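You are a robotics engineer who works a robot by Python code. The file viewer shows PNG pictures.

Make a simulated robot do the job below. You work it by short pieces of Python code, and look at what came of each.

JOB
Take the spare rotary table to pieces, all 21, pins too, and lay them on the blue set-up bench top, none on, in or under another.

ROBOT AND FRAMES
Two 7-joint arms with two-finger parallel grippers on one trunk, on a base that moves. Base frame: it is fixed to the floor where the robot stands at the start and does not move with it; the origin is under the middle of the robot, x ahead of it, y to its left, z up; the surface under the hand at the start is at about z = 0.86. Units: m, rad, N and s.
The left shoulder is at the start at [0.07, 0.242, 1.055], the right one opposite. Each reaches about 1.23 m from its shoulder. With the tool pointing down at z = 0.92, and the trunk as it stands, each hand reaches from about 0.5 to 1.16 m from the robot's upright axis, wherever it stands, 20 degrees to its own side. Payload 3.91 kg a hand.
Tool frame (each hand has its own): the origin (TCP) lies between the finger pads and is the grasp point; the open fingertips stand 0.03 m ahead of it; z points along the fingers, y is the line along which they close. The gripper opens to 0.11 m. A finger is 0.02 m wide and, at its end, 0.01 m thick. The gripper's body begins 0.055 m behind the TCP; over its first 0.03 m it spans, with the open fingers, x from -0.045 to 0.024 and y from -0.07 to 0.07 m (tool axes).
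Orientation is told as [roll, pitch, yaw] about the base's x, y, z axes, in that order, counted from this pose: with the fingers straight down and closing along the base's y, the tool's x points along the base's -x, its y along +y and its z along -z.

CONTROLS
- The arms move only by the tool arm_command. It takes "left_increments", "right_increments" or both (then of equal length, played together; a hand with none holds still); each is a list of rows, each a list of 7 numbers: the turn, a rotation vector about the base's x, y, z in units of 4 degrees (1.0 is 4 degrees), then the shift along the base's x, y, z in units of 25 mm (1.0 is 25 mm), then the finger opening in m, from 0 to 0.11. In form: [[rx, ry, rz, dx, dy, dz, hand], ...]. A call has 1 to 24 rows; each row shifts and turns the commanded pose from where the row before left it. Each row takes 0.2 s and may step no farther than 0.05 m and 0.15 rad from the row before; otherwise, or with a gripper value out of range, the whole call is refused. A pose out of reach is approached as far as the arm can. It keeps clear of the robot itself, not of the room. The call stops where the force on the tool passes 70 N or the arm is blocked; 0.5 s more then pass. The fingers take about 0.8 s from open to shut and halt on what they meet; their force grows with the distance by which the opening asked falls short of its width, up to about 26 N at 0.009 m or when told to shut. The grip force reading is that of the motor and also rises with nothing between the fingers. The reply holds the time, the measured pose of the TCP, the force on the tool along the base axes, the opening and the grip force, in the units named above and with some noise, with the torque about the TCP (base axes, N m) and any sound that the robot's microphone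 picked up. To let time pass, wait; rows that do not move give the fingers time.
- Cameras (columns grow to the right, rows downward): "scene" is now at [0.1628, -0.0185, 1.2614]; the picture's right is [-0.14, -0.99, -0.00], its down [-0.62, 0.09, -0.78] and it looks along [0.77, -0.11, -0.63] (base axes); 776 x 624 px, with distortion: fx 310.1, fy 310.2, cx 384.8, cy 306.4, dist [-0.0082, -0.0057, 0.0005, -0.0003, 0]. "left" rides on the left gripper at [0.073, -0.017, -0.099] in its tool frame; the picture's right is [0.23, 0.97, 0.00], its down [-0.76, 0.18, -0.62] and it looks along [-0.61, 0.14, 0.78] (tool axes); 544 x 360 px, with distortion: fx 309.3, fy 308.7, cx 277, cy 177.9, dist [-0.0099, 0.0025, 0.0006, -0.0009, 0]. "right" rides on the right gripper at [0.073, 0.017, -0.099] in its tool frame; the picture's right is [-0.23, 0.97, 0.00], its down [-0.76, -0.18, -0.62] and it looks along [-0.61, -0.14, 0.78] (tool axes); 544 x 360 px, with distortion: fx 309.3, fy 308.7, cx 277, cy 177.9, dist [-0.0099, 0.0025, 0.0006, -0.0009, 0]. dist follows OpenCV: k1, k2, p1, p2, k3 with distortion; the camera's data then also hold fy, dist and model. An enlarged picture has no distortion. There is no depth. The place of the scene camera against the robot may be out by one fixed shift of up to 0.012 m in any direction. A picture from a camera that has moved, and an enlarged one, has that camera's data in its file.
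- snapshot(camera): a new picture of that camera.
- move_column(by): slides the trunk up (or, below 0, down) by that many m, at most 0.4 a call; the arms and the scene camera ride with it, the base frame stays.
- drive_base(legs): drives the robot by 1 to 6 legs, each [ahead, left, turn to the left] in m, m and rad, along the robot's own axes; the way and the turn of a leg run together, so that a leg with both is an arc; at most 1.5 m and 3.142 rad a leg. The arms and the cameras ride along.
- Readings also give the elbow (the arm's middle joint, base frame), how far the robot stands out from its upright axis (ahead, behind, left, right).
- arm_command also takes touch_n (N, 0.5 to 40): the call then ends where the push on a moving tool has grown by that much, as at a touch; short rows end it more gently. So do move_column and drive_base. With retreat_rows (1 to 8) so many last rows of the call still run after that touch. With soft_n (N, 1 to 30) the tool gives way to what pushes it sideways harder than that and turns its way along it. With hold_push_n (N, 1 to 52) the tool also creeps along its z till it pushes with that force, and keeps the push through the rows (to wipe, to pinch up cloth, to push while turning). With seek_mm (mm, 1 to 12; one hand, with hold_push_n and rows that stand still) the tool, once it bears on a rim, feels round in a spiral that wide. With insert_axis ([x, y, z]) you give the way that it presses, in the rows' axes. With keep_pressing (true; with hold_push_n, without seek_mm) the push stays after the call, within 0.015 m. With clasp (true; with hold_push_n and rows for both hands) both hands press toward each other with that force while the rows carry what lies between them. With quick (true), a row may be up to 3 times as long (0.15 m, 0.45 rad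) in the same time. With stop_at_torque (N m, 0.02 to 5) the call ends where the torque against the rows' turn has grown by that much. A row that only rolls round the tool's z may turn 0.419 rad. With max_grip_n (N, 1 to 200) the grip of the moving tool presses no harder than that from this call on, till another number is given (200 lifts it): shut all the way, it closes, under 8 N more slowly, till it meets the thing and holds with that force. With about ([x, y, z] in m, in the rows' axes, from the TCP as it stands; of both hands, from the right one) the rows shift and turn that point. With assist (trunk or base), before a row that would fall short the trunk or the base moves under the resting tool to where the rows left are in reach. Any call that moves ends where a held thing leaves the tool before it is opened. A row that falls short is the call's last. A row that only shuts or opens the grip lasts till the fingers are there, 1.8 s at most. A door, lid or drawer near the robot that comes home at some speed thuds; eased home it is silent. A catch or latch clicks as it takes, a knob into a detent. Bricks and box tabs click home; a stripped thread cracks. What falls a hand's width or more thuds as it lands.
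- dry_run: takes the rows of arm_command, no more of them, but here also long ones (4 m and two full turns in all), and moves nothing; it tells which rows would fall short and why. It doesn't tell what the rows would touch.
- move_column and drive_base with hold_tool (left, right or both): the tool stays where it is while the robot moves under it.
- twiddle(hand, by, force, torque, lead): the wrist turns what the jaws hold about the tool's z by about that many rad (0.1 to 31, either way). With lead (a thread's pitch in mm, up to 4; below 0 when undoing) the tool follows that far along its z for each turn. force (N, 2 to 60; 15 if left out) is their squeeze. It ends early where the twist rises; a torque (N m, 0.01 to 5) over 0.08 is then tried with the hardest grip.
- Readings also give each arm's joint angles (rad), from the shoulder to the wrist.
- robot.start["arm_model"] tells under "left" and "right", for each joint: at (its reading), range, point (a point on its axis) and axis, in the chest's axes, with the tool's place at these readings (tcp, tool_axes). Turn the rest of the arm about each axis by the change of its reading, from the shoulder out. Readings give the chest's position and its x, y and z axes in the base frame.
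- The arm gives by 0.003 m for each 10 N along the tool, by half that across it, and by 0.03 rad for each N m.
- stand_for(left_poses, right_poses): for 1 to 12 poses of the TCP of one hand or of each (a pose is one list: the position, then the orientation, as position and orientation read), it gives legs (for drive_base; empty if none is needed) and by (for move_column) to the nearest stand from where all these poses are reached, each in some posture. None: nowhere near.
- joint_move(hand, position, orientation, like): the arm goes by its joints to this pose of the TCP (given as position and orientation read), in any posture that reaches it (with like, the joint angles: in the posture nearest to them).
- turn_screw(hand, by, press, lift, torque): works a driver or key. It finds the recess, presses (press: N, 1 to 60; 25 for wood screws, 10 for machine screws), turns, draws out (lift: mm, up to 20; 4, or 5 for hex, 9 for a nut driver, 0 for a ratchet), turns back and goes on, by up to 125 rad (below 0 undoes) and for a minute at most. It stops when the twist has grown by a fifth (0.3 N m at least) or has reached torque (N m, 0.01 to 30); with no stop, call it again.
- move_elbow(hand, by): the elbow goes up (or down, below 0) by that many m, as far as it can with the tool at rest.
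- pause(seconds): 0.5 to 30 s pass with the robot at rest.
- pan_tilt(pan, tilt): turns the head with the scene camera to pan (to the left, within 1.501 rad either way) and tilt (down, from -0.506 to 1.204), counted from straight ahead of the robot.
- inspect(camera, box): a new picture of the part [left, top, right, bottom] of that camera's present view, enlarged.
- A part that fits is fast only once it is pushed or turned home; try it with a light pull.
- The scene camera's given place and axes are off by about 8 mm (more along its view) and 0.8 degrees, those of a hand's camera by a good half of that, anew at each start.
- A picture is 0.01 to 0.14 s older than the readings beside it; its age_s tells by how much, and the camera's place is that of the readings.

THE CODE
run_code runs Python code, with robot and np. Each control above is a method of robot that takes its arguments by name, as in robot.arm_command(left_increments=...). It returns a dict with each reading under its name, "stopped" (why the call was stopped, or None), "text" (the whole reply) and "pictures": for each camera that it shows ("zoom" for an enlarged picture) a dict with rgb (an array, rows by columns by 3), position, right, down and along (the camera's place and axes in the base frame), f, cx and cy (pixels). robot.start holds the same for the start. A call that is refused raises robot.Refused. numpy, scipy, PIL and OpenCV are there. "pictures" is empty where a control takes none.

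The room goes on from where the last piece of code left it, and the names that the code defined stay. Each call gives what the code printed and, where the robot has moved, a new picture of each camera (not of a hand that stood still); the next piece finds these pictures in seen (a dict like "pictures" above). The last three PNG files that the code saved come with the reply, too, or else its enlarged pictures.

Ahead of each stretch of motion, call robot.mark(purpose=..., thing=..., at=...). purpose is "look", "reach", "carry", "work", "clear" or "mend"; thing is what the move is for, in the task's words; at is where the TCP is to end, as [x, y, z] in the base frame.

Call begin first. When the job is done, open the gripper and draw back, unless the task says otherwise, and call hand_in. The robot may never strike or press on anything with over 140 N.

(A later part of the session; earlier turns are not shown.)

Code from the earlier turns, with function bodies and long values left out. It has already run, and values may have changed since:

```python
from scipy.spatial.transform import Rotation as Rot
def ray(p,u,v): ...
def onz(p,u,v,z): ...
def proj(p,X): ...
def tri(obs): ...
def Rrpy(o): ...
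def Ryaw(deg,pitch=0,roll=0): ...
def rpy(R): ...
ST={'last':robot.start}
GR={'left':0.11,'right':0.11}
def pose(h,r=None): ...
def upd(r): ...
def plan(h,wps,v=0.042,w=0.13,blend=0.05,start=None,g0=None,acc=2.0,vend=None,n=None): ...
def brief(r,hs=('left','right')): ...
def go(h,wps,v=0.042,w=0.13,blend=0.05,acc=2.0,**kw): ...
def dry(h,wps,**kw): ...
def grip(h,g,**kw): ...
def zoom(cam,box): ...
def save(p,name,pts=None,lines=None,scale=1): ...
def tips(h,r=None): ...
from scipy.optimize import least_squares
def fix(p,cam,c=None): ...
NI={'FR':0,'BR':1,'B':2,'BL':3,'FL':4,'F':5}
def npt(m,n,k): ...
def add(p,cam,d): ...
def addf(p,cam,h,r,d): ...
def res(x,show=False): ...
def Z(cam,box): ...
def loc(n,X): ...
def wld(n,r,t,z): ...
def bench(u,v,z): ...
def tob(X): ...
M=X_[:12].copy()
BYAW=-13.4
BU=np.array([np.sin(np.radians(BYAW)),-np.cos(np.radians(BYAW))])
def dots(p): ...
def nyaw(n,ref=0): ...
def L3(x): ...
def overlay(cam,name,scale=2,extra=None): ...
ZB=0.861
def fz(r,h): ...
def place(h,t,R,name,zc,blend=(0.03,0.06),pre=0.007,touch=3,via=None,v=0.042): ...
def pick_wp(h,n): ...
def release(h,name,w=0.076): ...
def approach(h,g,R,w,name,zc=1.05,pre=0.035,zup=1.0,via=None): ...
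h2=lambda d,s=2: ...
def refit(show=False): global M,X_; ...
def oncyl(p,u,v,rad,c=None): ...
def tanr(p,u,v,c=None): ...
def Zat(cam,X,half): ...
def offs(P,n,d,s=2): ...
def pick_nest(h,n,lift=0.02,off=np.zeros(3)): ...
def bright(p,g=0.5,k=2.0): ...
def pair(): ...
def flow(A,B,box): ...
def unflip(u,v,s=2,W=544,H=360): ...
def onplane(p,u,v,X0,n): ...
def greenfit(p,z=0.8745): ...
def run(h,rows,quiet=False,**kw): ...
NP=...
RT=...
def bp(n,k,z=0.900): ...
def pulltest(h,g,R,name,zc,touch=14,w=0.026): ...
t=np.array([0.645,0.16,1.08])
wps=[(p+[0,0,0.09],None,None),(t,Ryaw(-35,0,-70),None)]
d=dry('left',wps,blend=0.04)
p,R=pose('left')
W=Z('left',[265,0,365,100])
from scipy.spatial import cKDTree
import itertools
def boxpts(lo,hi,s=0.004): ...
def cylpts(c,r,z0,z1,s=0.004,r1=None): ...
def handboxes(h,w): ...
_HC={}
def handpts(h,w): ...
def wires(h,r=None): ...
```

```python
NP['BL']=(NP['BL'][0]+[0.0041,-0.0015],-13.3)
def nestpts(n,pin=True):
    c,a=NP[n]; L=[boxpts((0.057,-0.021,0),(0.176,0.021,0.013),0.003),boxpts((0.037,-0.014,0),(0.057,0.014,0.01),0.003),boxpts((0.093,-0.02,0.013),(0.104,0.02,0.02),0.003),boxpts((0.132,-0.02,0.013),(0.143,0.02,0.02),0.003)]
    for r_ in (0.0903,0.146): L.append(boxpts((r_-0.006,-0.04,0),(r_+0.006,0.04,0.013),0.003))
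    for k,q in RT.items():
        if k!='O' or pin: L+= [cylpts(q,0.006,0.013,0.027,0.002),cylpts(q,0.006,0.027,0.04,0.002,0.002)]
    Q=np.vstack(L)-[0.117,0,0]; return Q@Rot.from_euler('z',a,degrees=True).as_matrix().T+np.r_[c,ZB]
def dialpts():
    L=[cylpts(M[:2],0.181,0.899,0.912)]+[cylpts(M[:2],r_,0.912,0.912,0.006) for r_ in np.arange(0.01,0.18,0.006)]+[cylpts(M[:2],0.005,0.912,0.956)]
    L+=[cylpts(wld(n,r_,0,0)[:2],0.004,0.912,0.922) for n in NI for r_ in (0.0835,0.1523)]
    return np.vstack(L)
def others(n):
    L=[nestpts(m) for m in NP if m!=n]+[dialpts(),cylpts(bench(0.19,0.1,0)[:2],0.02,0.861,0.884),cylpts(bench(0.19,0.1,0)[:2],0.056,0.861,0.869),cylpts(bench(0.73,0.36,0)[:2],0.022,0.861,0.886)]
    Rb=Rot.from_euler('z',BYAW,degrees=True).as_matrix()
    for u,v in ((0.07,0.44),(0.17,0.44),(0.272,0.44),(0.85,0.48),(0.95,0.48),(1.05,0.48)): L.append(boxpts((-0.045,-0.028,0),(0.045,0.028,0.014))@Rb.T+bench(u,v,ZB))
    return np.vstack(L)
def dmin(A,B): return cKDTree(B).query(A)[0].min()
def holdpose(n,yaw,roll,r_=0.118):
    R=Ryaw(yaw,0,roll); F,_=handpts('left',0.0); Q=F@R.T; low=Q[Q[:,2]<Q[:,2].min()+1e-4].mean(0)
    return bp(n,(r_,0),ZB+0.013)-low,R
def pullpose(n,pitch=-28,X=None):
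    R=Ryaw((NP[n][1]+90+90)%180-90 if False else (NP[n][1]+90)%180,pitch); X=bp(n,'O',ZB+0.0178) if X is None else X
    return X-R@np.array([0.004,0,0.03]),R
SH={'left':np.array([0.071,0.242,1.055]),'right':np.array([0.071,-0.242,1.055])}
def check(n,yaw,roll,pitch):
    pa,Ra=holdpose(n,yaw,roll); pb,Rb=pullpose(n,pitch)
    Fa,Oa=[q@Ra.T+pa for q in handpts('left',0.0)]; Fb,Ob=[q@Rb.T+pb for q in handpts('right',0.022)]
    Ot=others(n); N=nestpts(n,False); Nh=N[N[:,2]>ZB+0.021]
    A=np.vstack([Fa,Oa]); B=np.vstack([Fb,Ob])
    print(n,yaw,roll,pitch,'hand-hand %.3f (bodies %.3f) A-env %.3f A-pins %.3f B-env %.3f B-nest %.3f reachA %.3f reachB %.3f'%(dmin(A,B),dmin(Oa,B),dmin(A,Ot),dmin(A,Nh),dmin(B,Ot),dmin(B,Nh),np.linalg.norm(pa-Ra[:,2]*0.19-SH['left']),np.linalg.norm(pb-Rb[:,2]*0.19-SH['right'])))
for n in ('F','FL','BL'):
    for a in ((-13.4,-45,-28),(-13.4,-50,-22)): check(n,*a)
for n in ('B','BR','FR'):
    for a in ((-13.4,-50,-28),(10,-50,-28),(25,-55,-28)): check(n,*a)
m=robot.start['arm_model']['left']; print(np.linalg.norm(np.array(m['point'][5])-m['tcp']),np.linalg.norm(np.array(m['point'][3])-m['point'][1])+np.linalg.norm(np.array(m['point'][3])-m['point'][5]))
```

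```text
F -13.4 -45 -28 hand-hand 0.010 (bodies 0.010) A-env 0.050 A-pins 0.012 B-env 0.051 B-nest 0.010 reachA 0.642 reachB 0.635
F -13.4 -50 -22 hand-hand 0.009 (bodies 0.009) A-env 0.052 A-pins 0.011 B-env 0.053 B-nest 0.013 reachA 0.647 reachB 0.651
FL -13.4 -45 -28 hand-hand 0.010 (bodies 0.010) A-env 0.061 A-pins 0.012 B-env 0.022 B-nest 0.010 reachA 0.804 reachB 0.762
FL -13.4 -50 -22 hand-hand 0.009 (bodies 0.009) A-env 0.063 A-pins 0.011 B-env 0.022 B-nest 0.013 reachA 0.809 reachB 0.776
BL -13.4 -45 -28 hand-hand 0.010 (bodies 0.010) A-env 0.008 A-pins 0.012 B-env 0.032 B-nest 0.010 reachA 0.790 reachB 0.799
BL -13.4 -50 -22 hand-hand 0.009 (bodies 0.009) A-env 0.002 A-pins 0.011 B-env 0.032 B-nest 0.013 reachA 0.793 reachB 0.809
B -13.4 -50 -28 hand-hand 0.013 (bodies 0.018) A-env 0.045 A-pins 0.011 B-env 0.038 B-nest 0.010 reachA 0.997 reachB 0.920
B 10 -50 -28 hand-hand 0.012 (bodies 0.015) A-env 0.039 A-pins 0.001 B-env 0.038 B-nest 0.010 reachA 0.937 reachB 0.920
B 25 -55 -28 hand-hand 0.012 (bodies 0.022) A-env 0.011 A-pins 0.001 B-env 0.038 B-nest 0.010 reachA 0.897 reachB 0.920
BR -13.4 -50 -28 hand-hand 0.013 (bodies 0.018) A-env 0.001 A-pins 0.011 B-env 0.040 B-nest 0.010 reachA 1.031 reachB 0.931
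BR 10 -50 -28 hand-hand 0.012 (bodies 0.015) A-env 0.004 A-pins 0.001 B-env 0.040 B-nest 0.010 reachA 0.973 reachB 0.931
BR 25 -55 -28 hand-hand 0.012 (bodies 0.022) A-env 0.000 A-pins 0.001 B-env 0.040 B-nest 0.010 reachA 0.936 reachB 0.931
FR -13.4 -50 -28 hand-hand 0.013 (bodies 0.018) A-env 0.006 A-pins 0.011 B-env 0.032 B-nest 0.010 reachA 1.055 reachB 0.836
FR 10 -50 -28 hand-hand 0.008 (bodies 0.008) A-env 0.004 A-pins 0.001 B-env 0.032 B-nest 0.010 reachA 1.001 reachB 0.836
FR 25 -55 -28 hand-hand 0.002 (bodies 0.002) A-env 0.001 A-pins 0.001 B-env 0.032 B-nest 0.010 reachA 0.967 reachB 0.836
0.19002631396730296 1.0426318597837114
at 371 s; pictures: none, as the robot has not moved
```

```python
def holdpose(n,yaw,roll,toff=0.006,r_=0.118,pitch=0):
    R=Ryaw(yaw,pitch,roll); F,_=handpts('left',0.0); Q=F@R.T; low=Q[Q[:,2]<Q[:,2].min()+1e-4].mean(0)
    return bp(n,(r_,0),ZB+0.013)-np.r_[BU,0]*toff-low,R
def search(n,maxreach=1.015):
    To=cKDTree(others(n)); N=nestpts(n,False); Tn=cKDTree(N[N[:,2]>ZB+0.021]); out=[]
    for pitch in (-30,-35,-40):
        pb,Rb=pullpose(n,pitch); B=np.vstack(handpts('right',0.022))@Rb.T+pb; Tb=cKDTree(B)
        eb=To.query(B,distance_upper_bound=0.06)[0].min(); nb=Tn.query(B,distance_upper_bound=0.06)[0].min()
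        for yaw in (-13,0,10,20,30):
            for roll in (-30,-35,-40):
                pa,Ra=holdpose(n,yaw,roll); Fa,Oa=[q@Ra.T+pa for q in handpts('left',0.0)]; A=np.vstack([Fa,Oa])
                re=np.linalg.norm(pa-Ra[:,2]*0.19-SH['left'])
                if re>maxreach: continue
                hh=Tb.query(Oa,distance_upper_bound=0.06)[0].min(); ea=To.query(A,distance_upper_bound=0.06)[0].min(); na=Tn.query(A,distance_upper_bound=0.06)[0].min()
                out.append((round(min(hh,ea,eb,2*na,2.5*nb),4),yaw,roll,pitch,*np.round([hh,ea,na,eb,nb,re],3)))
    out.sort(reverse=True); print(n)
    for o in out[:4]: print('  ',[float(x) for x in o])
for n in ('F','FL','BL','B','BR','FR'): search(n)
```

```text
F
   [0.0142, -13.0, -40.0, -35.0, 0.018, 0.054, 0.011, 0.047, 0.006, 0.637]
   [0.013, 0.0, -40.0, -35.0, 0.013, 0.052, 0.007, 0.047, 0.006, 0.608]
   [0.0103, -13.0, -40.0, -30.0, 0.01, 0.054, 0.011, 0.051, 0.009, 0.637]
   [0.0096, -13.0, -35.0, -35.0, 0.01, 0.053, 0.013, 0.047, 0.006, 0.632]
FL
   [0.0142, -13.0, -40.0, -35.0, 0.018, inf, 0.011, 0.022, 0.006, 0.801]
   [0.013, 0.0, -40.0, -35.0, 0.013, inf, 0.007, 0.022, 0.006, 0.771]
   [0.0103, -13.0, -40.0, -30.0, 0.01, inf, 0.011, 0.022, 0.009, 0.801]
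   [0.0096, -13.0, -35.0, -35.0, 0.01, inf, 0.013, 0.022, 0.006, 0.796]
BL
   [0.0137, -13.0, -40.0, -35.0, 0.018, 0.014, 0.011, 0.018, 0.006, 0.788]
   [0.0106, 0.0, -40.0, -35.0, 0.015, 0.011, 0.007, 0.018, 0.006, 0.757]
   [0.0103, -13.0, -40.0, -30.0, 0.01, 0.014, 0.011, 0.031, 0.009, 0.788]
   [0.0096, -13.0, -35.0, -35.0, 0.01, 0.019, 0.012, 0.018, 0.006, 0.786]
B
   [0.0142, -13.0, -40.0, -35.0, 0.018, 0.056, 0.011, 0.021, 0.006, 1.0]
   [0.0139, 0.0, -40.0, -35.0, 0.015, 0.054, 0.007, 0.021, 0.006, 0.972]
   [0.0105, 20.0, -40.0, -35.0, 0.011, 0.034, 0.005, 0.021, 0.006, 0.934]
   [0.0104, -13.0, -40.0, -30.0, 0.01, 0.056, 0.011, 0.033, 0.009, 1.0]
BR
   [0.0138, 0.0, -40.0, -35.0, 0.015, 0.016, 0.007, 0.026, 0.006, 1.008]
   [0.0105, 20.0, -40.0, -35.0, 0.011, 0.015, 0.005, 0.026, 0.006, 0.974]
   [0.0084, 30.0, -40.0, -35.0, 0.008, 0.016, 0.006, 0.026, 0.006, 0.962]
   [0.0083, 10.0, -40.0, -35.0, 0.013, 0.015, 0.004, 0.026, 0.006, 0.99]
FR
   [0.0064, 20.0, -40.0, -35.0, 0.006, 0.015, 0.005, 0.032, 0.006, 1.006]
   [0.0058, 20.0, -40.0, -40.0, 0.014, 0.015, 0.005, 0.032, 0.002, 1.006]
   [0.0026, 30.0, -40.0, -40.0, 0.003, 0.01, 0.006, 0.032, 0.002, 0.996]
   [0.0015, 30.0, -40.0, -30.0, 0.001, 0.01, 0.006, 0.032, 0.009, 0.996]
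at 371 s; pictures: none, as the robot has not moved
```

```python
p0,R0_=ST['home']; t=bench(0.075,0.108,ST['zg'])
wps=[(t+[0,0,0.085],Ryaw(BYAW),None),(t+[0,0,0.007],None,None)]
d=dry('left',wps,blend=0.04); assert 'every row' in d['text']
robot.mark(purpose='carry',thing='front nest of the rotary table',at=L3(t))
r=go('left',wps,blend=0.04,v=0.035,w=0.12)
p,_=pose('left'); r=go('left',[(np.r_[p[:2],t[2]-0.006],None,None)],v=0.003,acc=0,touch_n=4)
P=fix(robot.snapshot(camera='left')['pictures']['left'],'left')
p,R=pose('left'); NP['F']=(p[:2].copy(),np.degrees(rpy(R)[2])+180)
save(P,'a.png',np.array([bp('F',k) for k in RT]),scale=2)
```

```text
14 every row is in reach
left p [0.6731 0.1956 0.9017] rpy [ -0.3   0.1 -13.6] F [-0.6, 0.4, -3.1] T [-0.01, 0.01, 0.01] w 0.0418 gf 26.4
  t 374.2 stopped: None []
left p [0.6742 0.1965 0.8933] rpy [ -0.3   0.1 -13.6] F [-0.1, 0.7, -1.7] T [0.0, 0.1, 0.0] w 0.0418 gf 26.5
  t 375.7 stopped: stopped in row 5 (left hand): the force on the tool changed by as much as was asked; the commanded pose now lies on the row's line, as far along as the tool got []
at 376 s; pictures: scene, left, a.png
```

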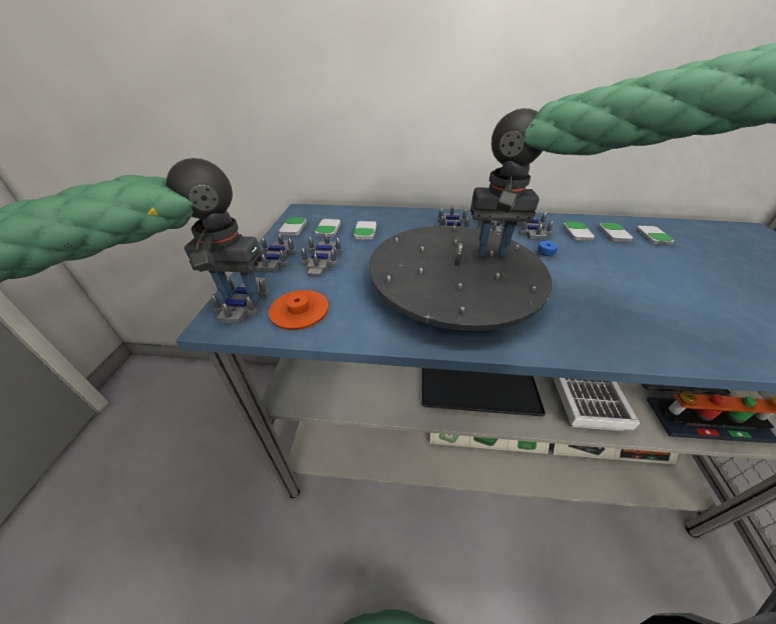

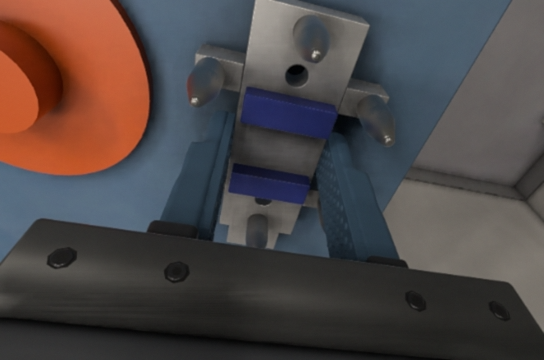

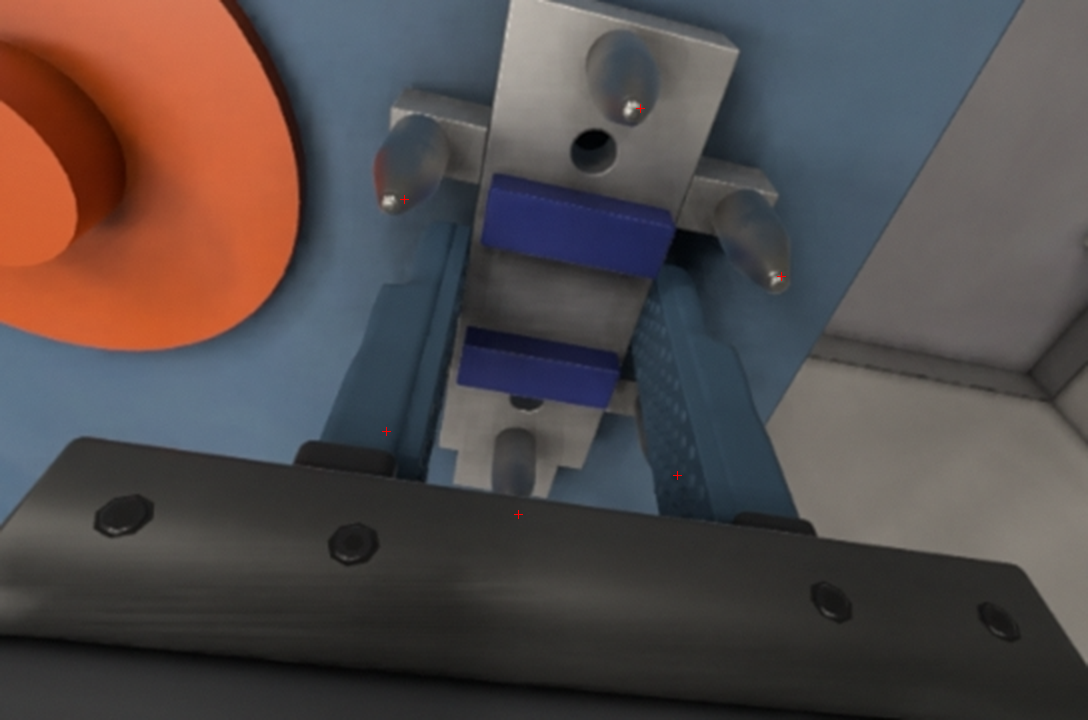

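```python
PIN={n:True for n in NP}; LOOSE=[]
def envpts():
    Rb=Rot.from_euler('z',BYAW,degrees=True).as_matrix()
    L=[nestpts(m,PIN[m]) for m in NP]+[dialpts(),cylpts(bench(0.19,0.1,0)[:2],0.02,0.861,0.884),cylpts(bench(0.19,0.1,0)[:2],0.056,0.861,0.869),cylpts(bench(0.73,0.36,0)[:2],0.022,0.861,0.886)]
    for u,v in ((0.07,0.44),(0.17,0.44),(0.272,0.44),(0.85,0.48),(0.95,0.48),(1.05,0.48)): L.append(boxpts((-0.045,-0.028,0),(0.045,0.028,0.014))@Rb.T+bench(u,v,ZB))
    for X in LOOSE: L.append(cylpts(X[:2],0.02,0.861,0.873))
    return np.vstack(L)
def plan2(wl,wr,bl=0.04,br=0.04,v=0.042,w=0.13):
    a=plan('left',wl,v=v,w=w,blend=bl); b=plan('right',wr,v=v,w=w,blend=br); n=max(len(a),len(b))
    return plan('left',wl,v=v,w=w,blend=bl,n=n),plan('right',wr,v=v,w=w,blend=br,n=n)
def roll_out(h,rows):
    p,R=pose(h); out=[]
    for q in rows:
        p=p+np.array(q[3:6])*0.025; R=Rot.from_rotvec(np.array(q[:3])*np.radians(4)).as_matrix()@R; out.append((p,R,q[6]))
    return out
def clear2(a,b):
    T=cKDTree(envpts()); n=len(a or b)
    A=roll_out('left',a or [[0]*6+[GR['left']]]*n); B=roll_out('right',b or [[0]*6+[GR['right']]]*n); o=[]
    for (pa,Ra,wa),(pb,Rb,wb) in zip(A,B):
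        Qa=np.vstack(handpts('left',wa))@Ra.T+pa; Qb=np.vstack(handpts('right',wb))@Rb.T+pb
        o.append([min(99,1000*x) for x in (T.query(Qa,distance_upper_bound=0.1)[0].min(),T.query(Qb,distance_upper_bound=0.1)[0].min(),cKDTree(Qa).query(Qb,distance_upper_bound=0.1)[0].min())])
    o=np.array(o).T.astype(int); print('left-env ',o[0]); print('right-env',o[1]); print('hands    ',o[2]); return o
def merge(rows,k):
    return rows
def dry2(a,b):
    def shrink(rows):
        if len(rows)<=24: return rows
        out=[]
        for i in range(0,len(rows),2):
            c=rows[i:i+2]; Rr=Rot.identity()
            for q in c: Rr=Rot.from_rotvec(np.array(q[:3])*np.radians(4))*Rr
            out.append([*map(float,Rr.as_rotvec()/np.radians(4)),*map(float,np.sum([q[3:6] for q in c],0)),c[-1][6]])
        return out
    kw={}
    if a: kw['left_increments']=shrink(a)
    if b: kw['right_increments']=shrink(b)
    t=robot.dry_run(**kw)['text']; print(len(a or b),t); return 'every row' in t and 'short' not in t
def run2(a,b,**kw):
    for i in range(0,len(a),24):
        r=upd(robot.arm_command(left_increments=a[i:i+24],right_increments=b[i:i+24],**kw)); GR['left']=a[i:i+24][-1][6]; GR['right']=b[i:i+24][-1][6]
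        sh=[l for l in r['text'].split('\n') if 'out of reach' in l]
        if sh: print(sh); r['stopped']=r['stopped'] or sh[0]
        if r['stopped']: break
    brief(r); return r
HY={n:BYAW for n in NP}
pa,Ra=holdpose('F',BYAW,-42); pb,Rb=pullpose('F',-32)
pl,_=pose('left'); pr,_=pose('right'); GR['left']=0.06
wl=[(np.r_[pl[:2],0.96],None,0.06),(np.r_[pa[:2],0.955]-np.r_[BU,0]*0.01,Ra,0.0),(pa+[0,0,0.012],None,0.0)]
wr=[(np.r_[pr[:2],1.04],None,None),(pb+np.r_[BU*0.07,0.11],Rb,0.024),(pb+[0,0,0.035]+np.r_[BU,0]*0.004,None,None)]
a,b=plan2(wl,wr,bl=0.02,br=[0.05,0.05]); o=clear2(a,b); ok=dry2(a,b)
```

```text
left-env  [ 8 10 13 23 27 26 26 25 25 25 26 26 27 28 30 32 34 20 10  6]
right-env [10 32 57 55 51 46 48 68 74 75 73 81 96 99 99 98 72 39 23 16]
hands     [99 99 99 99 99 99 99 99 99 99 99 99 99 99 99 89 60 33 17 16]
20 right hand would fall short: row 15, 16, 17, 18, 19, 20 (row 15: joint 1, 2 at its end (1 is at the shoulder); short by 0.007 m and 0.017 rad; another posture of the arm reaches the last pose; with assist the robot looks for a place from which the rows are in reach)
at 376 s; pictures: scene
```

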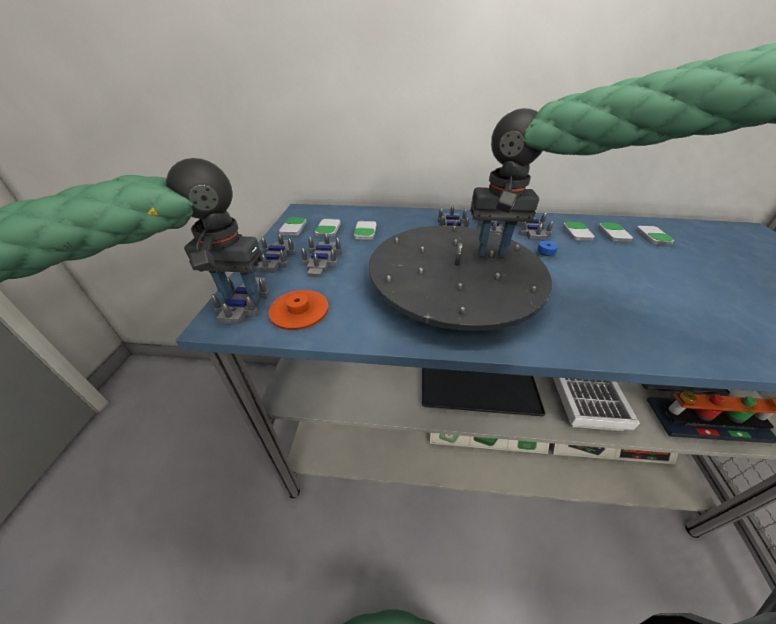

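```python
AM=robot.start['arm_model']
def fk(h,q,r=None):
    m=AM[h]; Rc=np.eye(3); t=np.zeros(3); pts=[]
    for a0,pt,ax,qi in zip(m['at'],m['point'],m['axis'],q):
        pt=np.array(pt); ax=np.array(ax)/np.linalg.norm(ax); pts.append(Rc@pt+t)
        Rj=Rot.from_rotvec(ax*(qi-a0)).as_matrix(); t=Rc@(pt-Rj@pt)+t; Rc=Rc@Rj
    r=r or ST['last']; C=np.array(r['chest axes']).T; c=np.array(r['chest position'])
    return C@(Rc@np.array(m['tcp'])+t)+c, C@Rc@np.array(m['tool_axes']).T, np.array(pts)@C.T+c
for h in ('left','right'):
    p,R,pts=fk(h,ST['last'][h+'_joint angles']); print(p,pose(h)[0],np.degrees(rpy(R)),pts[3],ST['last'][h+'_elbow'],ST['last'][h+'_joint angles'])
def ik(h,p,R,q0,ez=None,wq=0.002):
    lo,hi=np.array(AM[h]['range']).T
    def f(q):
        P,Q,pts=fk(h,q); e=[*(P-p)*10,*Rot.from_matrix(Q@R.T).as_rotvec(),*(wq*(q-q0))]
        if ez is not None: e.append((pts[3][2]-ez)*0.5)
        return e
    s=least_squares(f,np.clip(q0,lo+1e-3,hi-1e-3),bounds=(lo,hi)); P,Q,pts=fk(h,s.x)
    return s.x,np.linalg.norm(P-p),pts[3]
def laypose(u,v,yaw=BYAW+180,pitch=33):
    R=Ryaw(yaw,pitch); return bench(u,v,ZB+0.0095)-R@np.array([0.004,0,0.03]),R
T={n:pullpose(n,-32) for n in NP}; T['lay1']=laypose(0.39,0.45); T['lay2']=laypose(0.85,0.3)
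rs=np.random.RandomState(1); lo,hi=np.array(AM['right']['range']).T
for k in ('F','lay1'):
    S=[]
    for i in range(30):
        q,e,el=ik('right',*T[k],rs.uniform(lo,hi),ez=1.2)
        if e<0.003 and not any(np.abs(q-s).max()<0.3 for s in S): S.append(q); print(k,np.round(q,2),el)
```

```text
[0.6661 0.1998 0.9002] [0.6742 0.1965 0.8933] [ -0.3945  -0.3633 -13.3764] [0.4378 0.6443 1.0394] [0.4371, 0.6408, 1.0424] [1.527, 0.894, -1.44, 2.066, -1.552, 1.662, -2.204]
[ 0.6879 -0.3137  0.9508] [ 0.6963 -0.3169  0.9427] [ -0.2286  -0.2173 -13.4049] [ 0.3428 -0.6437  1.2905] [0.3453, -0.6511, 1.2897] [-0.78, 2.25, 0.733, 1.995, 1.939, -1.241, 1.073]
F [ 1.87  0.34 -1.86  2.   -1.58  0.75 -2.77] [ 0.5723 -0.3834  1.2   ]
F [ 1.87  0.34 -1.86  2.    1.56 -0.76  0.37] [ 0.5723 -0.3835  1.1999]
F [ 2.32  0.08 -2.33  1.99 -0.79  0.23  3.  ] [ 0.4846 -0.2545  1.4033]
F [ 0.74 -0.09 -0.66  1.99 -2.35  1.99  3.  ] [ 0.4532 -0.1719  0.6755]
F [ 2.44 -0.05 -2.47  2.   -2.86 -0.14 -1.11] [ 0.4399 -0.1866  1.4471]
lay1 [ 1.93  0.62 -2.08  1.69 -1.9   1.09  1.42] [ 0.5054 -0.5279  1.2001]
lay1 [-1.15  2.55  0.97  1.69  1.28 -1.04 -1.7 ] [ 0.504  -0.5163  1.2242]
lay1 [ 0.8  -0.4   0.26  1.68 -0.57 -1.79  3.  ] [ 0.4563 -0.0377  0.7303]
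lay1 [-1.15  2.55  0.97  1.69 -1.87  1.04  1.44] [ 0.5041 -0.5162  1.2243]
lay1 [ 0.77 -0.16  0.01  1.68 -0.3  -1.9  -3.  ] [ 0.4684 -0.1556  0.6949]
lay1 [ 0.8  -0.4   0.26  1.68  2.56  1.78 -0.12] [ 0.4561 -0.0377  0.7301]
lay1 [ 1.93  0.62 -2.08  1.69  1.24 -1.09 -1.72] [ 0.5054 -0.5281  1.1999]
at 376 s; pictures: none, as the robot has not moved
```

```python
pr,Rr=pose('right'); q0=np.array(ST['last']['right_joint angles'])
ps=np.r_[pr[:2],1.07]; qs,e,el=ik('right',ps,Rr,q0,ez=1.32); print(qs,e)
pe=pb+np.r_[BU*0.14,0.17]; qe,e,el=ik('right',pe,Rb,np.array([1.87,0.34,-1.86,2.0,1.56,-0.76,0.37]),ez=1.25); print(pe,qe,e)
for s in np.linspace(0,1,9):
    P,Q,pts=fk('right',qs+(qe-qs)*s); print(round(s,2),P,np.round(np.degrees(rpy(Q))),'elbow',pts[3],'wrist',pts[5])
```

```text
[-0.684   2.2554  0.8209  1.9043  2.0671 -1.4188  1.0082] 2.7436742541228917e-08
[0.5887 0.0603 1.0764] [ 2.0224  0.6383 -1.6749  2.1421  1.8746 -0.9651  0.1713] 6.613938488638479e-08
0.0 [ 0.6963 -0.3169  1.07  ] [ -0.   0. -13.] elbow [ 0.3197 -0.6401  1.32  ] wrist [ 0.6973 -0.317   1.26  ]
0.12 [ 0.6579 -0.458   1.0969] [  7.  -5. -20.] elbow [ 0.1917 -0.7091  1.2951] wrist [ 0.6336 -0.4743  1.2846]
0.25 [ 0.621  -0.5354  1.0742] [ 18.  -8. -23.] elbow [ 0.1082 -0.7564  1.2115] wrist [ 0.5748 -0.5798  1.2532]
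0.38 [ 0.6182 -0.5335  1.0288] [ 30. -11. -20.] elbow [ 0.0931 -0.7785  1.1032] wrist [ 0.5571 -0.6121  1.1906]
0.5 [ 0.6478 -0.4551  1.0011] [ 40. -16. -11.] elbow [ 0.1479 -0.7741  1.0118] wrist [ 0.5846 -0.5665  1.1415]
0.62 [ 0.6781 -0.3212  1.0128] [ 44. -25.   3.] elbow [ 0.2516 -0.7438  0.9731] wrist [ 0.6273 -0.4561  1.1366]
0.75 [ 0.6759 -0.1659  1.05  ] [ 39. -34.  23.] elbow [ 0.3675 -0.6903  1.0058] wrist [ 0.6449 -0.3082  1.1721]
0.88 [ 0.6364 -0.0277  1.0786] [ 22. -39.  50.] elbow [ 0.4551 -0.6177  1.106 ] wrist [ 0.6189 -0.1577  1.2161]
1.0 [0.5887 0.0603 1.0764] [ -0. -32.  76.] elbow [ 0.483  -0.5313  1.25  ] wrist [ 0.565  -0.0376  1.2375]
at 376 s; pictures: none, as the robot has not moved
```

```python
pl,_=pose('left'); pr,_=pose('right')
release('left','front nest of the rotary table',0.06)
wl=[(np.r_[pl[:2],0.96],None,0.06),(np.r_[pa[:2],0.955]-np.r_[BU,0]*0.01,Ra,0.0),(pa+[0,0,0.012],None,0.0)]
wr=[(np.r_[pr[:2],1.02],None,None),(np.array([0.68,-0.29,1.12]),Ryaw(0),0.024)]
a,b=plan2(wl,wr,bl=0.02,br=0.04); o=clear2(a,b); assert dry2(a,b)
robot.mark(purpose='reach',thing='front nest and its end pin',at=L3(pb))
r=run2(a,b); assert not r['stopped']
pe=pb+np.r_[BU*0.17,0.21]; qe,e,el=ik('right',pe,Rb,np.array([1.87,0.34,-1.86,2.0,1.56,-0.76,0.37]),ez=1.25); print(pe,qe)
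try:
    r=upd(robot.joint_move(hand='right',position=L3(pe),orientation=L3(rpy(Rb)),like=L3(qe))); print(r['text'])
except robot.Refused as ex: print('refused',ex)
```

```text
left-env  [ 8 15 27 25 25 27 29 33 15  6]
right-env [ 6 17 37 56 67 81 97 99 99 99]
hands     [99 99 99 99 99 99 99 99 99 99]
10 every row is in reach
left p [0.6765 0.2126 0.9161] rpy [-41.8   0.1 -13.1] F [0.0, 0.1, -0.3] T [0.04, 0.01, 0.02] w 0.0001 gf 19.9
right p [ 0.6791 -0.2921  1.1204] rpy [-0.1  0.1 -0.1] F [0.4, 0.9, -0.3] T [-0.03, 0.02, -0.01] w 0.0247 gf 0.0
  t 379.4 stopped: None []
[0.5817 0.0311 1.1164] [ 2.0306  0.6994 -1.6075  2.1461  1.9385 -1.0399  0.1304]
refused it found no way there; nothing moved
at 379 s; pictures: scene, right, left
```

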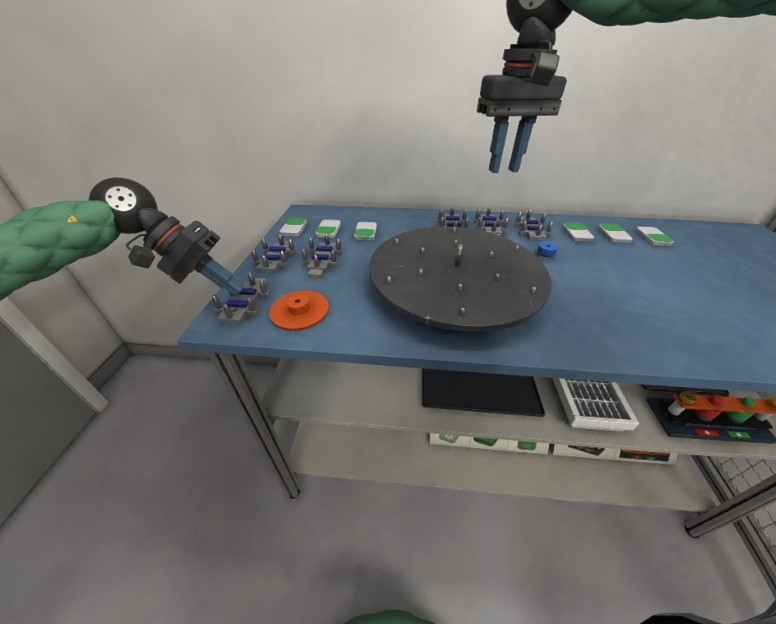

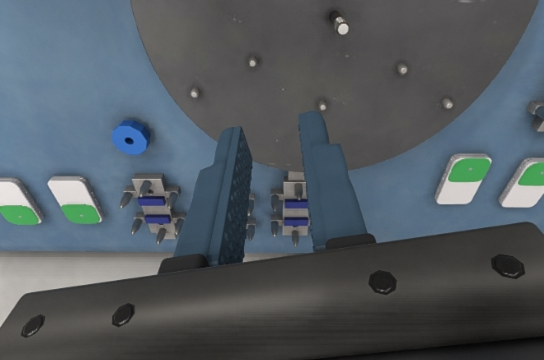

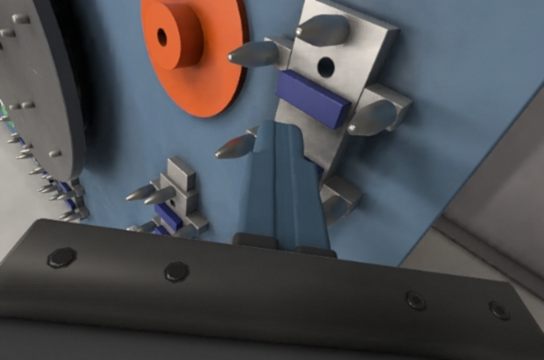

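```python
def turned(p,R,th):
    Q=Rot.from_euler('z',-th,degrees=True).as_matrix(); return Q@p,Q@R
qr=np.array(ST['last']['right_joint angles']); ql=np.array(ST['last']['left_joint angles']); print(qr,ql)
T['lay1']=laypose(0.38,0.45)
for th in (20,28,35):
    print('turn',th)
    for k in ('F','FL','BL','lay1'):
        q0=qr.copy(); q0[6]-=1.2 if k!='lay1' else 2.6
        q,e,el=ik('right',*turned(*T[k],th),q0); print('  R',k,np.round(q,2),round(e,4),np.round(el,2))
    for k in ('F','FL','BL'):
        q,e,el=ik('left',*turned(*holdpose(k,BYAW,-42),th),ql); print('  L',k,np.round(q,2),round(e,4),np.round(el,2))
for th in (-13,-20):
    print('turn',th)
    for k in ('B','BR','FR','lay2'):
        q0=qr.copy(); q0[6]-=1.2 if k!='lay2' else 2.6
        q,e,el=ik('right',*turned(*T[k],th),q0); print('  R',k,np.round(q,2),round(e,4),np.round(el,2))
    for k in ('B','BR','FR'):
        q,e,el=ik('left',*turned(*holdpose(k,BYAW,-42),th),ql); print('  L',k,np.round(q,2),round(e,4),np.round(el,2))
```

```text
[-0.623  2.274  0.871  1.927  2.124 -1.477  0.824] [ 1.3    1.058 -1.218  1.979 -1.072  1.276 -2.522]
turn 20
  R F [-1.12  2.43  1.08  2.2   1.45 -0.72  0.56] 0.0 [ 0.46 -0.57  1.23]
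  R FL [-1.04  2.42  0.9   1.9   1.87 -0.62 -0.  ] 0.0 [ 0.45 -0.57  1.25]
  R BL [-1.05  2.22  0.89  1.79  2.04 -0.73 -0.4 ] 0.0 [ 0.38 -0.65  1.21]
  R lay1 [-0.88  2.14  0.66  1.89  1.2  -1.08 -1.61] 0.0 [ 0.33 -0.68  1.23]
  L F [ 1.36  0.57 -1.3   1.73 -1.1   1.36 -2.61] 0.0 [0.54 0.51 0.96]
  L FL [ 1.41  0.27 -1.32  1.23 -1.1   1.46 -2.79] 0.0 [0.6  0.36 0.98]
  L BL [ 1.41  0.16 -1.34  1.28 -1.14  1.36 -2.66] 0.0 [0.6  0.3  0.98]
turn 28
  R F [-1.07  2.25  1.02  2.27  1.4  -0.77  0.6 ] 0.0 [ 0.4  -0.64  1.22]
  R FL [-0.98  2.23  0.83  1.98  1.78 -0.66  0.06] 0.0 [ 0.38 -0.65  1.23]
  R BL [-0.93  2.02  0.78  1.86  1.96 -0.77 -0.34] 0.0 [ 0.29 -0.71  1.19]
  R lay1 [-0.75  1.89  0.59  1.96  1.13 -1.2  -1.66] 0.0 [ 0.22 -0.75  1.17]
  L F [ 1.38  0.38 -1.33  1.63 -1.1   1.39 -2.65] 0.0 [0.58 0.42 0.96]
  L FL [ 1.43  0.07 -1.33  1.09 -1.1   1.5  -2.85] 0.0 [0.61 0.25 0.99]
  L BL [ 1.43 -0.03 -1.36  1.14 -1.13  1.4  -2.73] 0.0 [0.6  0.19 0.98]
turn 35
  R F [-1.    2.09  0.95  2.34  1.36 -0.82  0.62] 0.0 [ 0.33 -0.69  1.2 ]
  R FL [-0.9   2.04  0.77  2.04  1.69 -0.73  0.11] 0.0 [ 0.3  -0.71  1.2 ]
  R BL [-0.81  1.81  0.72  1.92  1.85 -0.87 -0.29] 0.0 [ 0.2  -0.76  1.14]
  R lay1 [-0.74  1.6   0.72  2.01  1.02 -1.4  -1.78] 0.0 [ 0.12 -0.78  1.07]
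  L F [ 1.39  0.23 -1.35  1.54 -1.1   1.42 -2.7 ] 0.0 [0.6  0.33 0.96]
  L FL [ 1.44 -0.11 -1.34  0.95 -1.1   1.54 -2.92] 0.0 [0.6  0.15 0.99]
  L BL [ 1.43 -0.2  -1.37  1.02 -1.12  1.44 -2.8 ] 0.0 [0.59 0.1  0.99]
turn -13
  R B [-1.15  2.57  0.86  1.43  2.52 -0.39 -1.16] 0.0629 [ 0.51 -0.51  1.23]
  R BR [-1.15  2.57  0.79  1.27  2.67 -0.6  -1.36] 0.0347 [ 0.51 -0.51  1.22]
  R FR [-1.15  2.45  0.82  1.25  2.64 -1.11 -1.44] 0.0 [ 0.48 -0.56  1.21]
  R lay2 [-0.87  2.03  0.69  1.98  1.27 -0.85 -2.18] 0.0 [ 0.29 -0.71  1.2 ]
  L B [ 1.45  0.26 -1.34  1.02 -1.21  1.2  -2.5 ] 0.0 [0.6  0.35 1.  ]
  L BR [ 1.47  0.07 -1.35  0.83 -1.22  1.18 -2.5 ] 0.0 [0.61 0.25 1.01]
  L FR [ 1.49 -0.12 -1.37  0.65 -1.23  1.15 -2.49] 0.0 [0.6  0.15 1.02]
turn -20
  R B [-1.15  2.57  0.93  1.57  2.34 -0.21 -1.02] 0.1338 [ 0.51 -0.51  1.23]
  R BR [-1.15  2.57  0.87  1.45  2.51 -0.32 -1.24] 0.0915 [ 0.51 -0.51  1.23]
  R FR [-1.15  2.57  0.82  1.28  2.67 -0.92 -1.45] 0.0098 [ 0.51 -0.51  1.22]
  R lay2 [-0.96  2.22  0.76  1.91  1.32 -0.78 -2.17] 0.0 [ 0.37 -0.65  1.23]
  L B [ 1.43  0.45 -1.32  1.15 -1.23  1.18 -2.43] 0.0 [0.57 0.45 0.99]
  L BR [ 1.46  0.27 -1.35  0.99 -1.25  1.15 -2.42] 0.0 [0.6  0.36 1.  ]
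  L FR [ 1.48  0.09 -1.37  0.85 -1.26  1.11 -2.39] 0.0 [0.61 0.26 1.01]
at 379 s; pictures: none, as the robot has not moved
```

```python
p,R=pose('left')
robot.mark(purpose='reach',thing='front nest and its end pin',at=L3(pb))
r=go('left',[(p+[0,0,0.04],None,None)],v=0.025)
r=upd(robot.drive_base(legs=[[0,0,float(np.radians(28))]],hold_tool='left')); print(r['text'])
Sc=overlay('scene','a.png',extra=[bp(n,k) for n in NP for k in RT]+[wld(n,r_,0,0.922) for n in NI for r_ in (0.0835,0.1523)],scale=1.8)
P=overlay('right','b.png',extra=[bp(n,k) for n in NP for k in RT])
```

```text
left p [0.6762 0.2134 0.9569] rpy [-41.7   0.1 -13.1] F [-0.2, -0.4, -0.7] T [0.02, 0.01, -0.01] w 0.0001 gf 20.1
  t 380.5 stopped: None []
time_s: 385.0
left_position: [0.6764, 0.2162, 0.9571]
left_orientation: [-0.733, 0.002, -0.226]
left_force: [0.1, 0.5, -0.6]
left_wrist_torque: [0.01, 0.01, 0.02]
left_gripper_width: 0.0001
left_grip_force: 20.0
left_joint angles: [1.433, 0.391, -1.285, 1.665, -1.059, 1.422, -2.588]
left_elbow: [0.3137, 0.636, 0.9906]
right_position: [0.7357, 0.0612, 1.1203]
right_orientation: [-0.001, 0.002, 0.489]
right_force: [-0.3, -1.1, -0.2]
right_wrist_torque: [-0.01, 0.0, 0.04]
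right_gripper_width: 0.0247
right_grip_force: 0.0
right_joint angles: [-0.616, 2.276, 0.873, 1.927, 2.128, -1.482, 0.826]
right_elbow: [0.5698, -0.4164, 1.3376]
trunk travel left (down, up): [-0.496, 0.444]
robot x, y, heading: [-0.0008, -0.0049, 0.492]
stands out: [0.851, 0.27, 0.5, 0.737]
chest position: [0.0089, 0.0022, 1.0502]
chest axes: [[0.8812, 0.4727, -0.0096], [-0.4727, 0.8812, 0.0021], [0.0095, 0.0027, 1.0]]
head pan, tilt: [-0.14, 0.672]
at 385 s; pictures: scene, right, left, a.png, b.png
```

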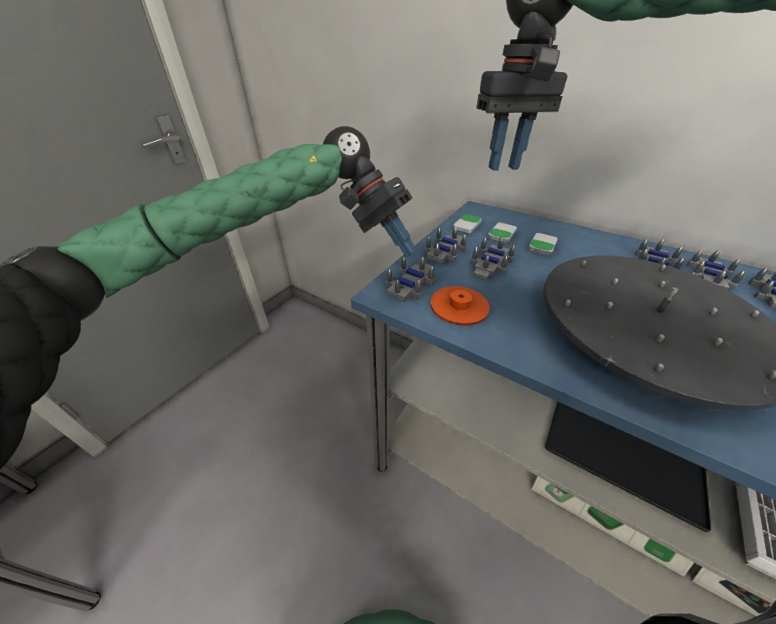

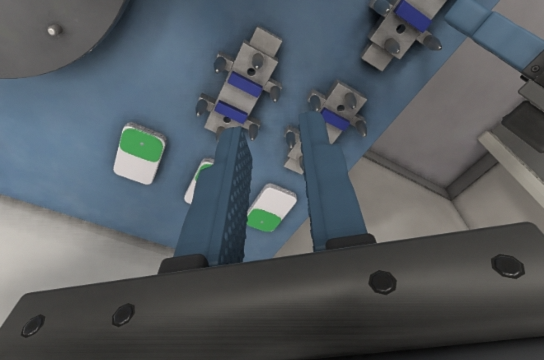

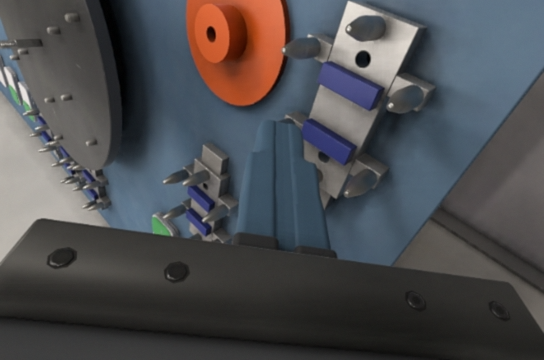

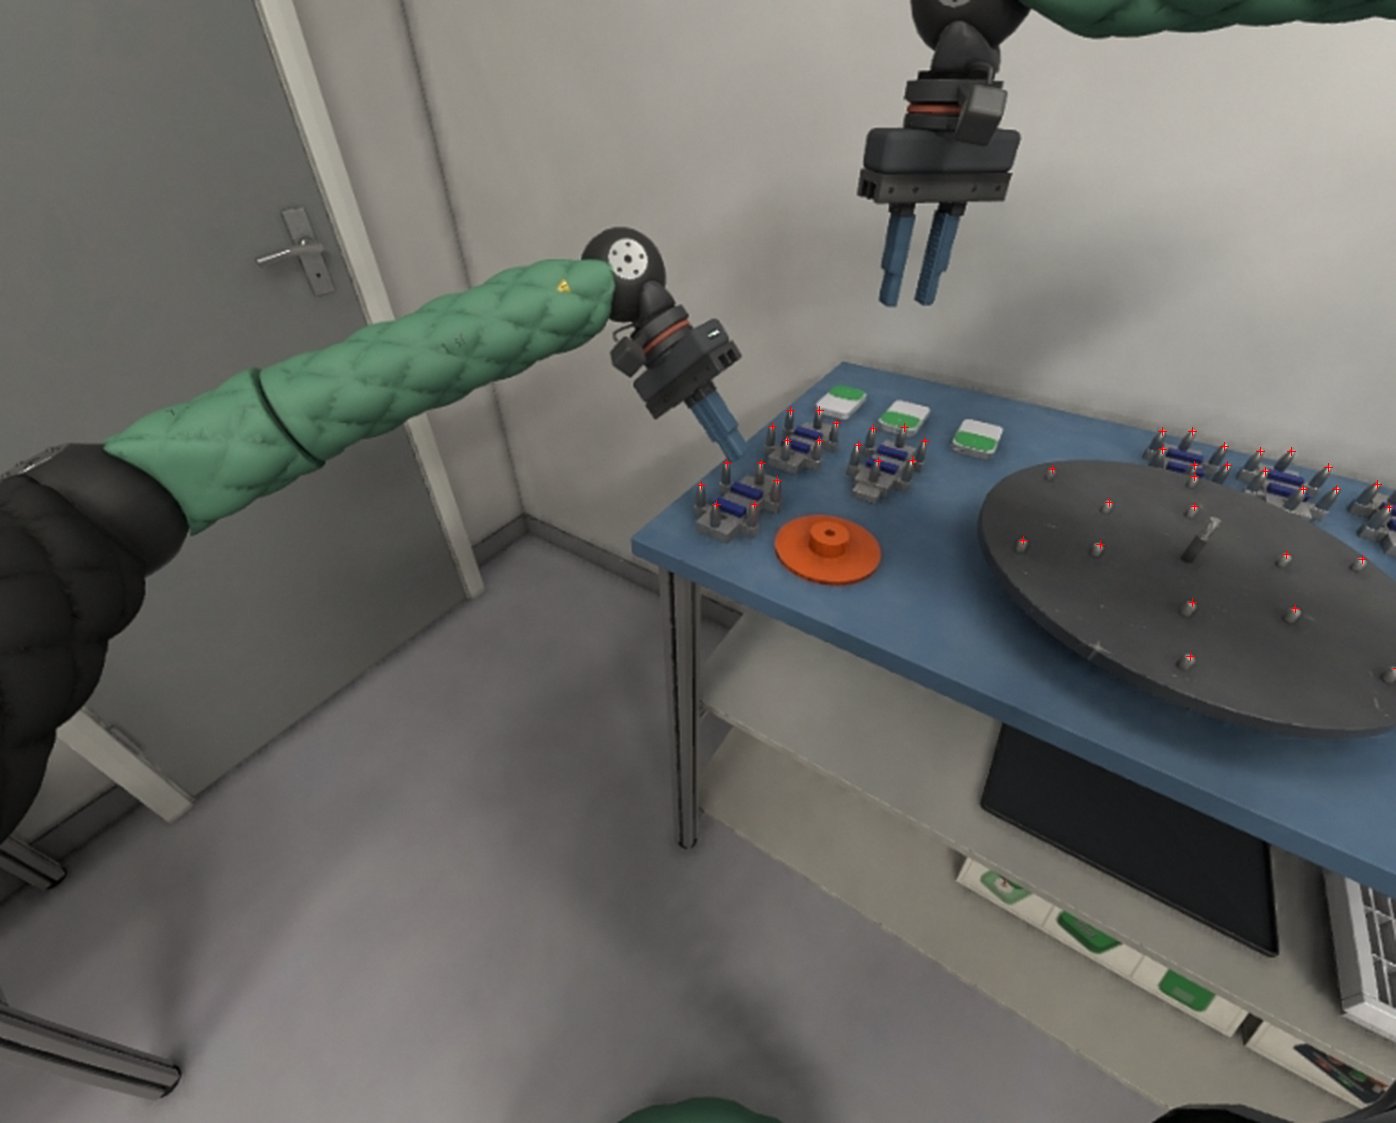

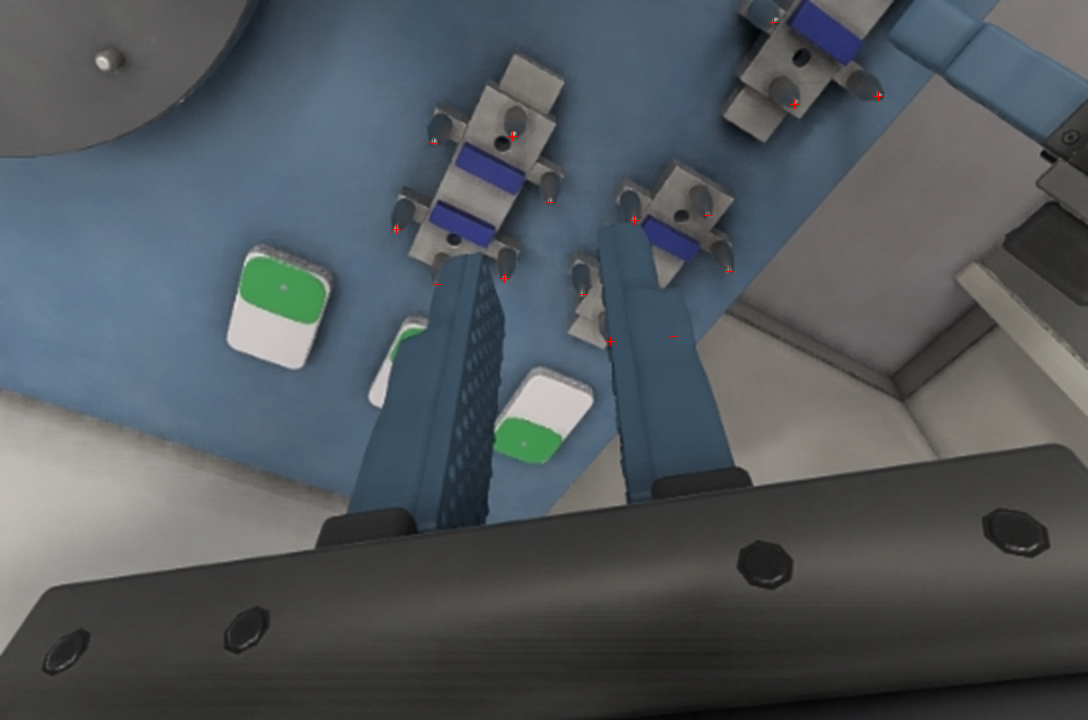

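```python
print('legs',onz(Sc,96,602,0),onz(Sc,30,487,0),'wall',onz(Sc,292,296,0),onz(Sc,105,452,0))
save(Z('scene',[0,300,330,624]),'a.png')
wl=[(pa+[0,0,0.014],Ra,0.0)]
wr=[(pb+np.r_[BU*0.06,0.10],Rb,0.024),(pb+[0,0,0.035]+np.r_[BU,0]*0.004,None,None)]
a,b=plan2(wl,wr,bl=0.02,br=0.04); o=clear2(a,b); ok=dry2(a,b)
```

```text
legs [-0.0364  0.9185  0.    ] [0.0955 1.4761 0.    ] wall [1.4401 1.1828 0.    ] [0.2966 1.3323 0.    ]
left-env  [39 37 33 30 27 24 21 19 15 11  8  8]
right-env [99 99 99 99 99 99 99 95 75 40 23 16]
hands     [99 99 99 90 82 75 69 67 58 37 17 16]
12 every row is in reach
at 385 s; pictures: scene, a.png
```

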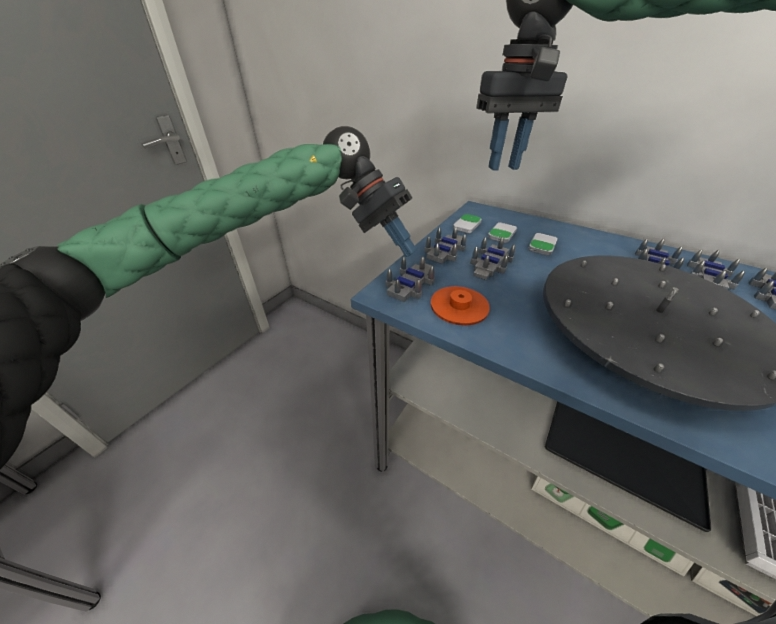

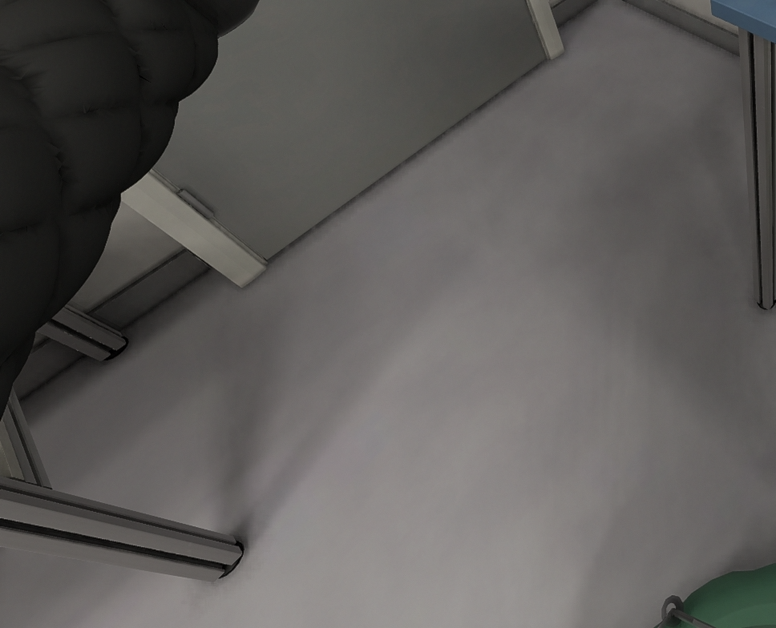

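```python
robot.mark(purpose='reach',thing='end pin of the front nest',at=L3(pb))
r=run2(a,b)
def views(n):
    Pr=Zat('right',bp(n,(0.15,0),0.888),110); Pl=Zat('left',bp(n,(0.14,0),0.888),130)
    pts=np.array([bp(n,k,0.9005) for k in RT])
    save(Pr,'a.png',pts,scale=2); save(Pl,'b.png',pts,scale=2); return Pr,Pl
Pr,Pl=views('F')
```

```text
left p [0.6756 0.2161 0.9177] rpy [-42.1   0.1 -13.5] F [-0.4, 0.1, 0.2] T [-0.02, 0.0, -0.01] w 0.0001 gf 20.5
right p [0.6219 0.1956 0.9431] rpy [ -0.2 -31.9  76.7] F [-0.1, -0.3, 0.2] T [0.0, -0.01, -0.02] w 0.0247 gf 0.0
  t 388.4 stopped: None []
at 388 s; pictures: scene, right, left, a.png, b.png
```

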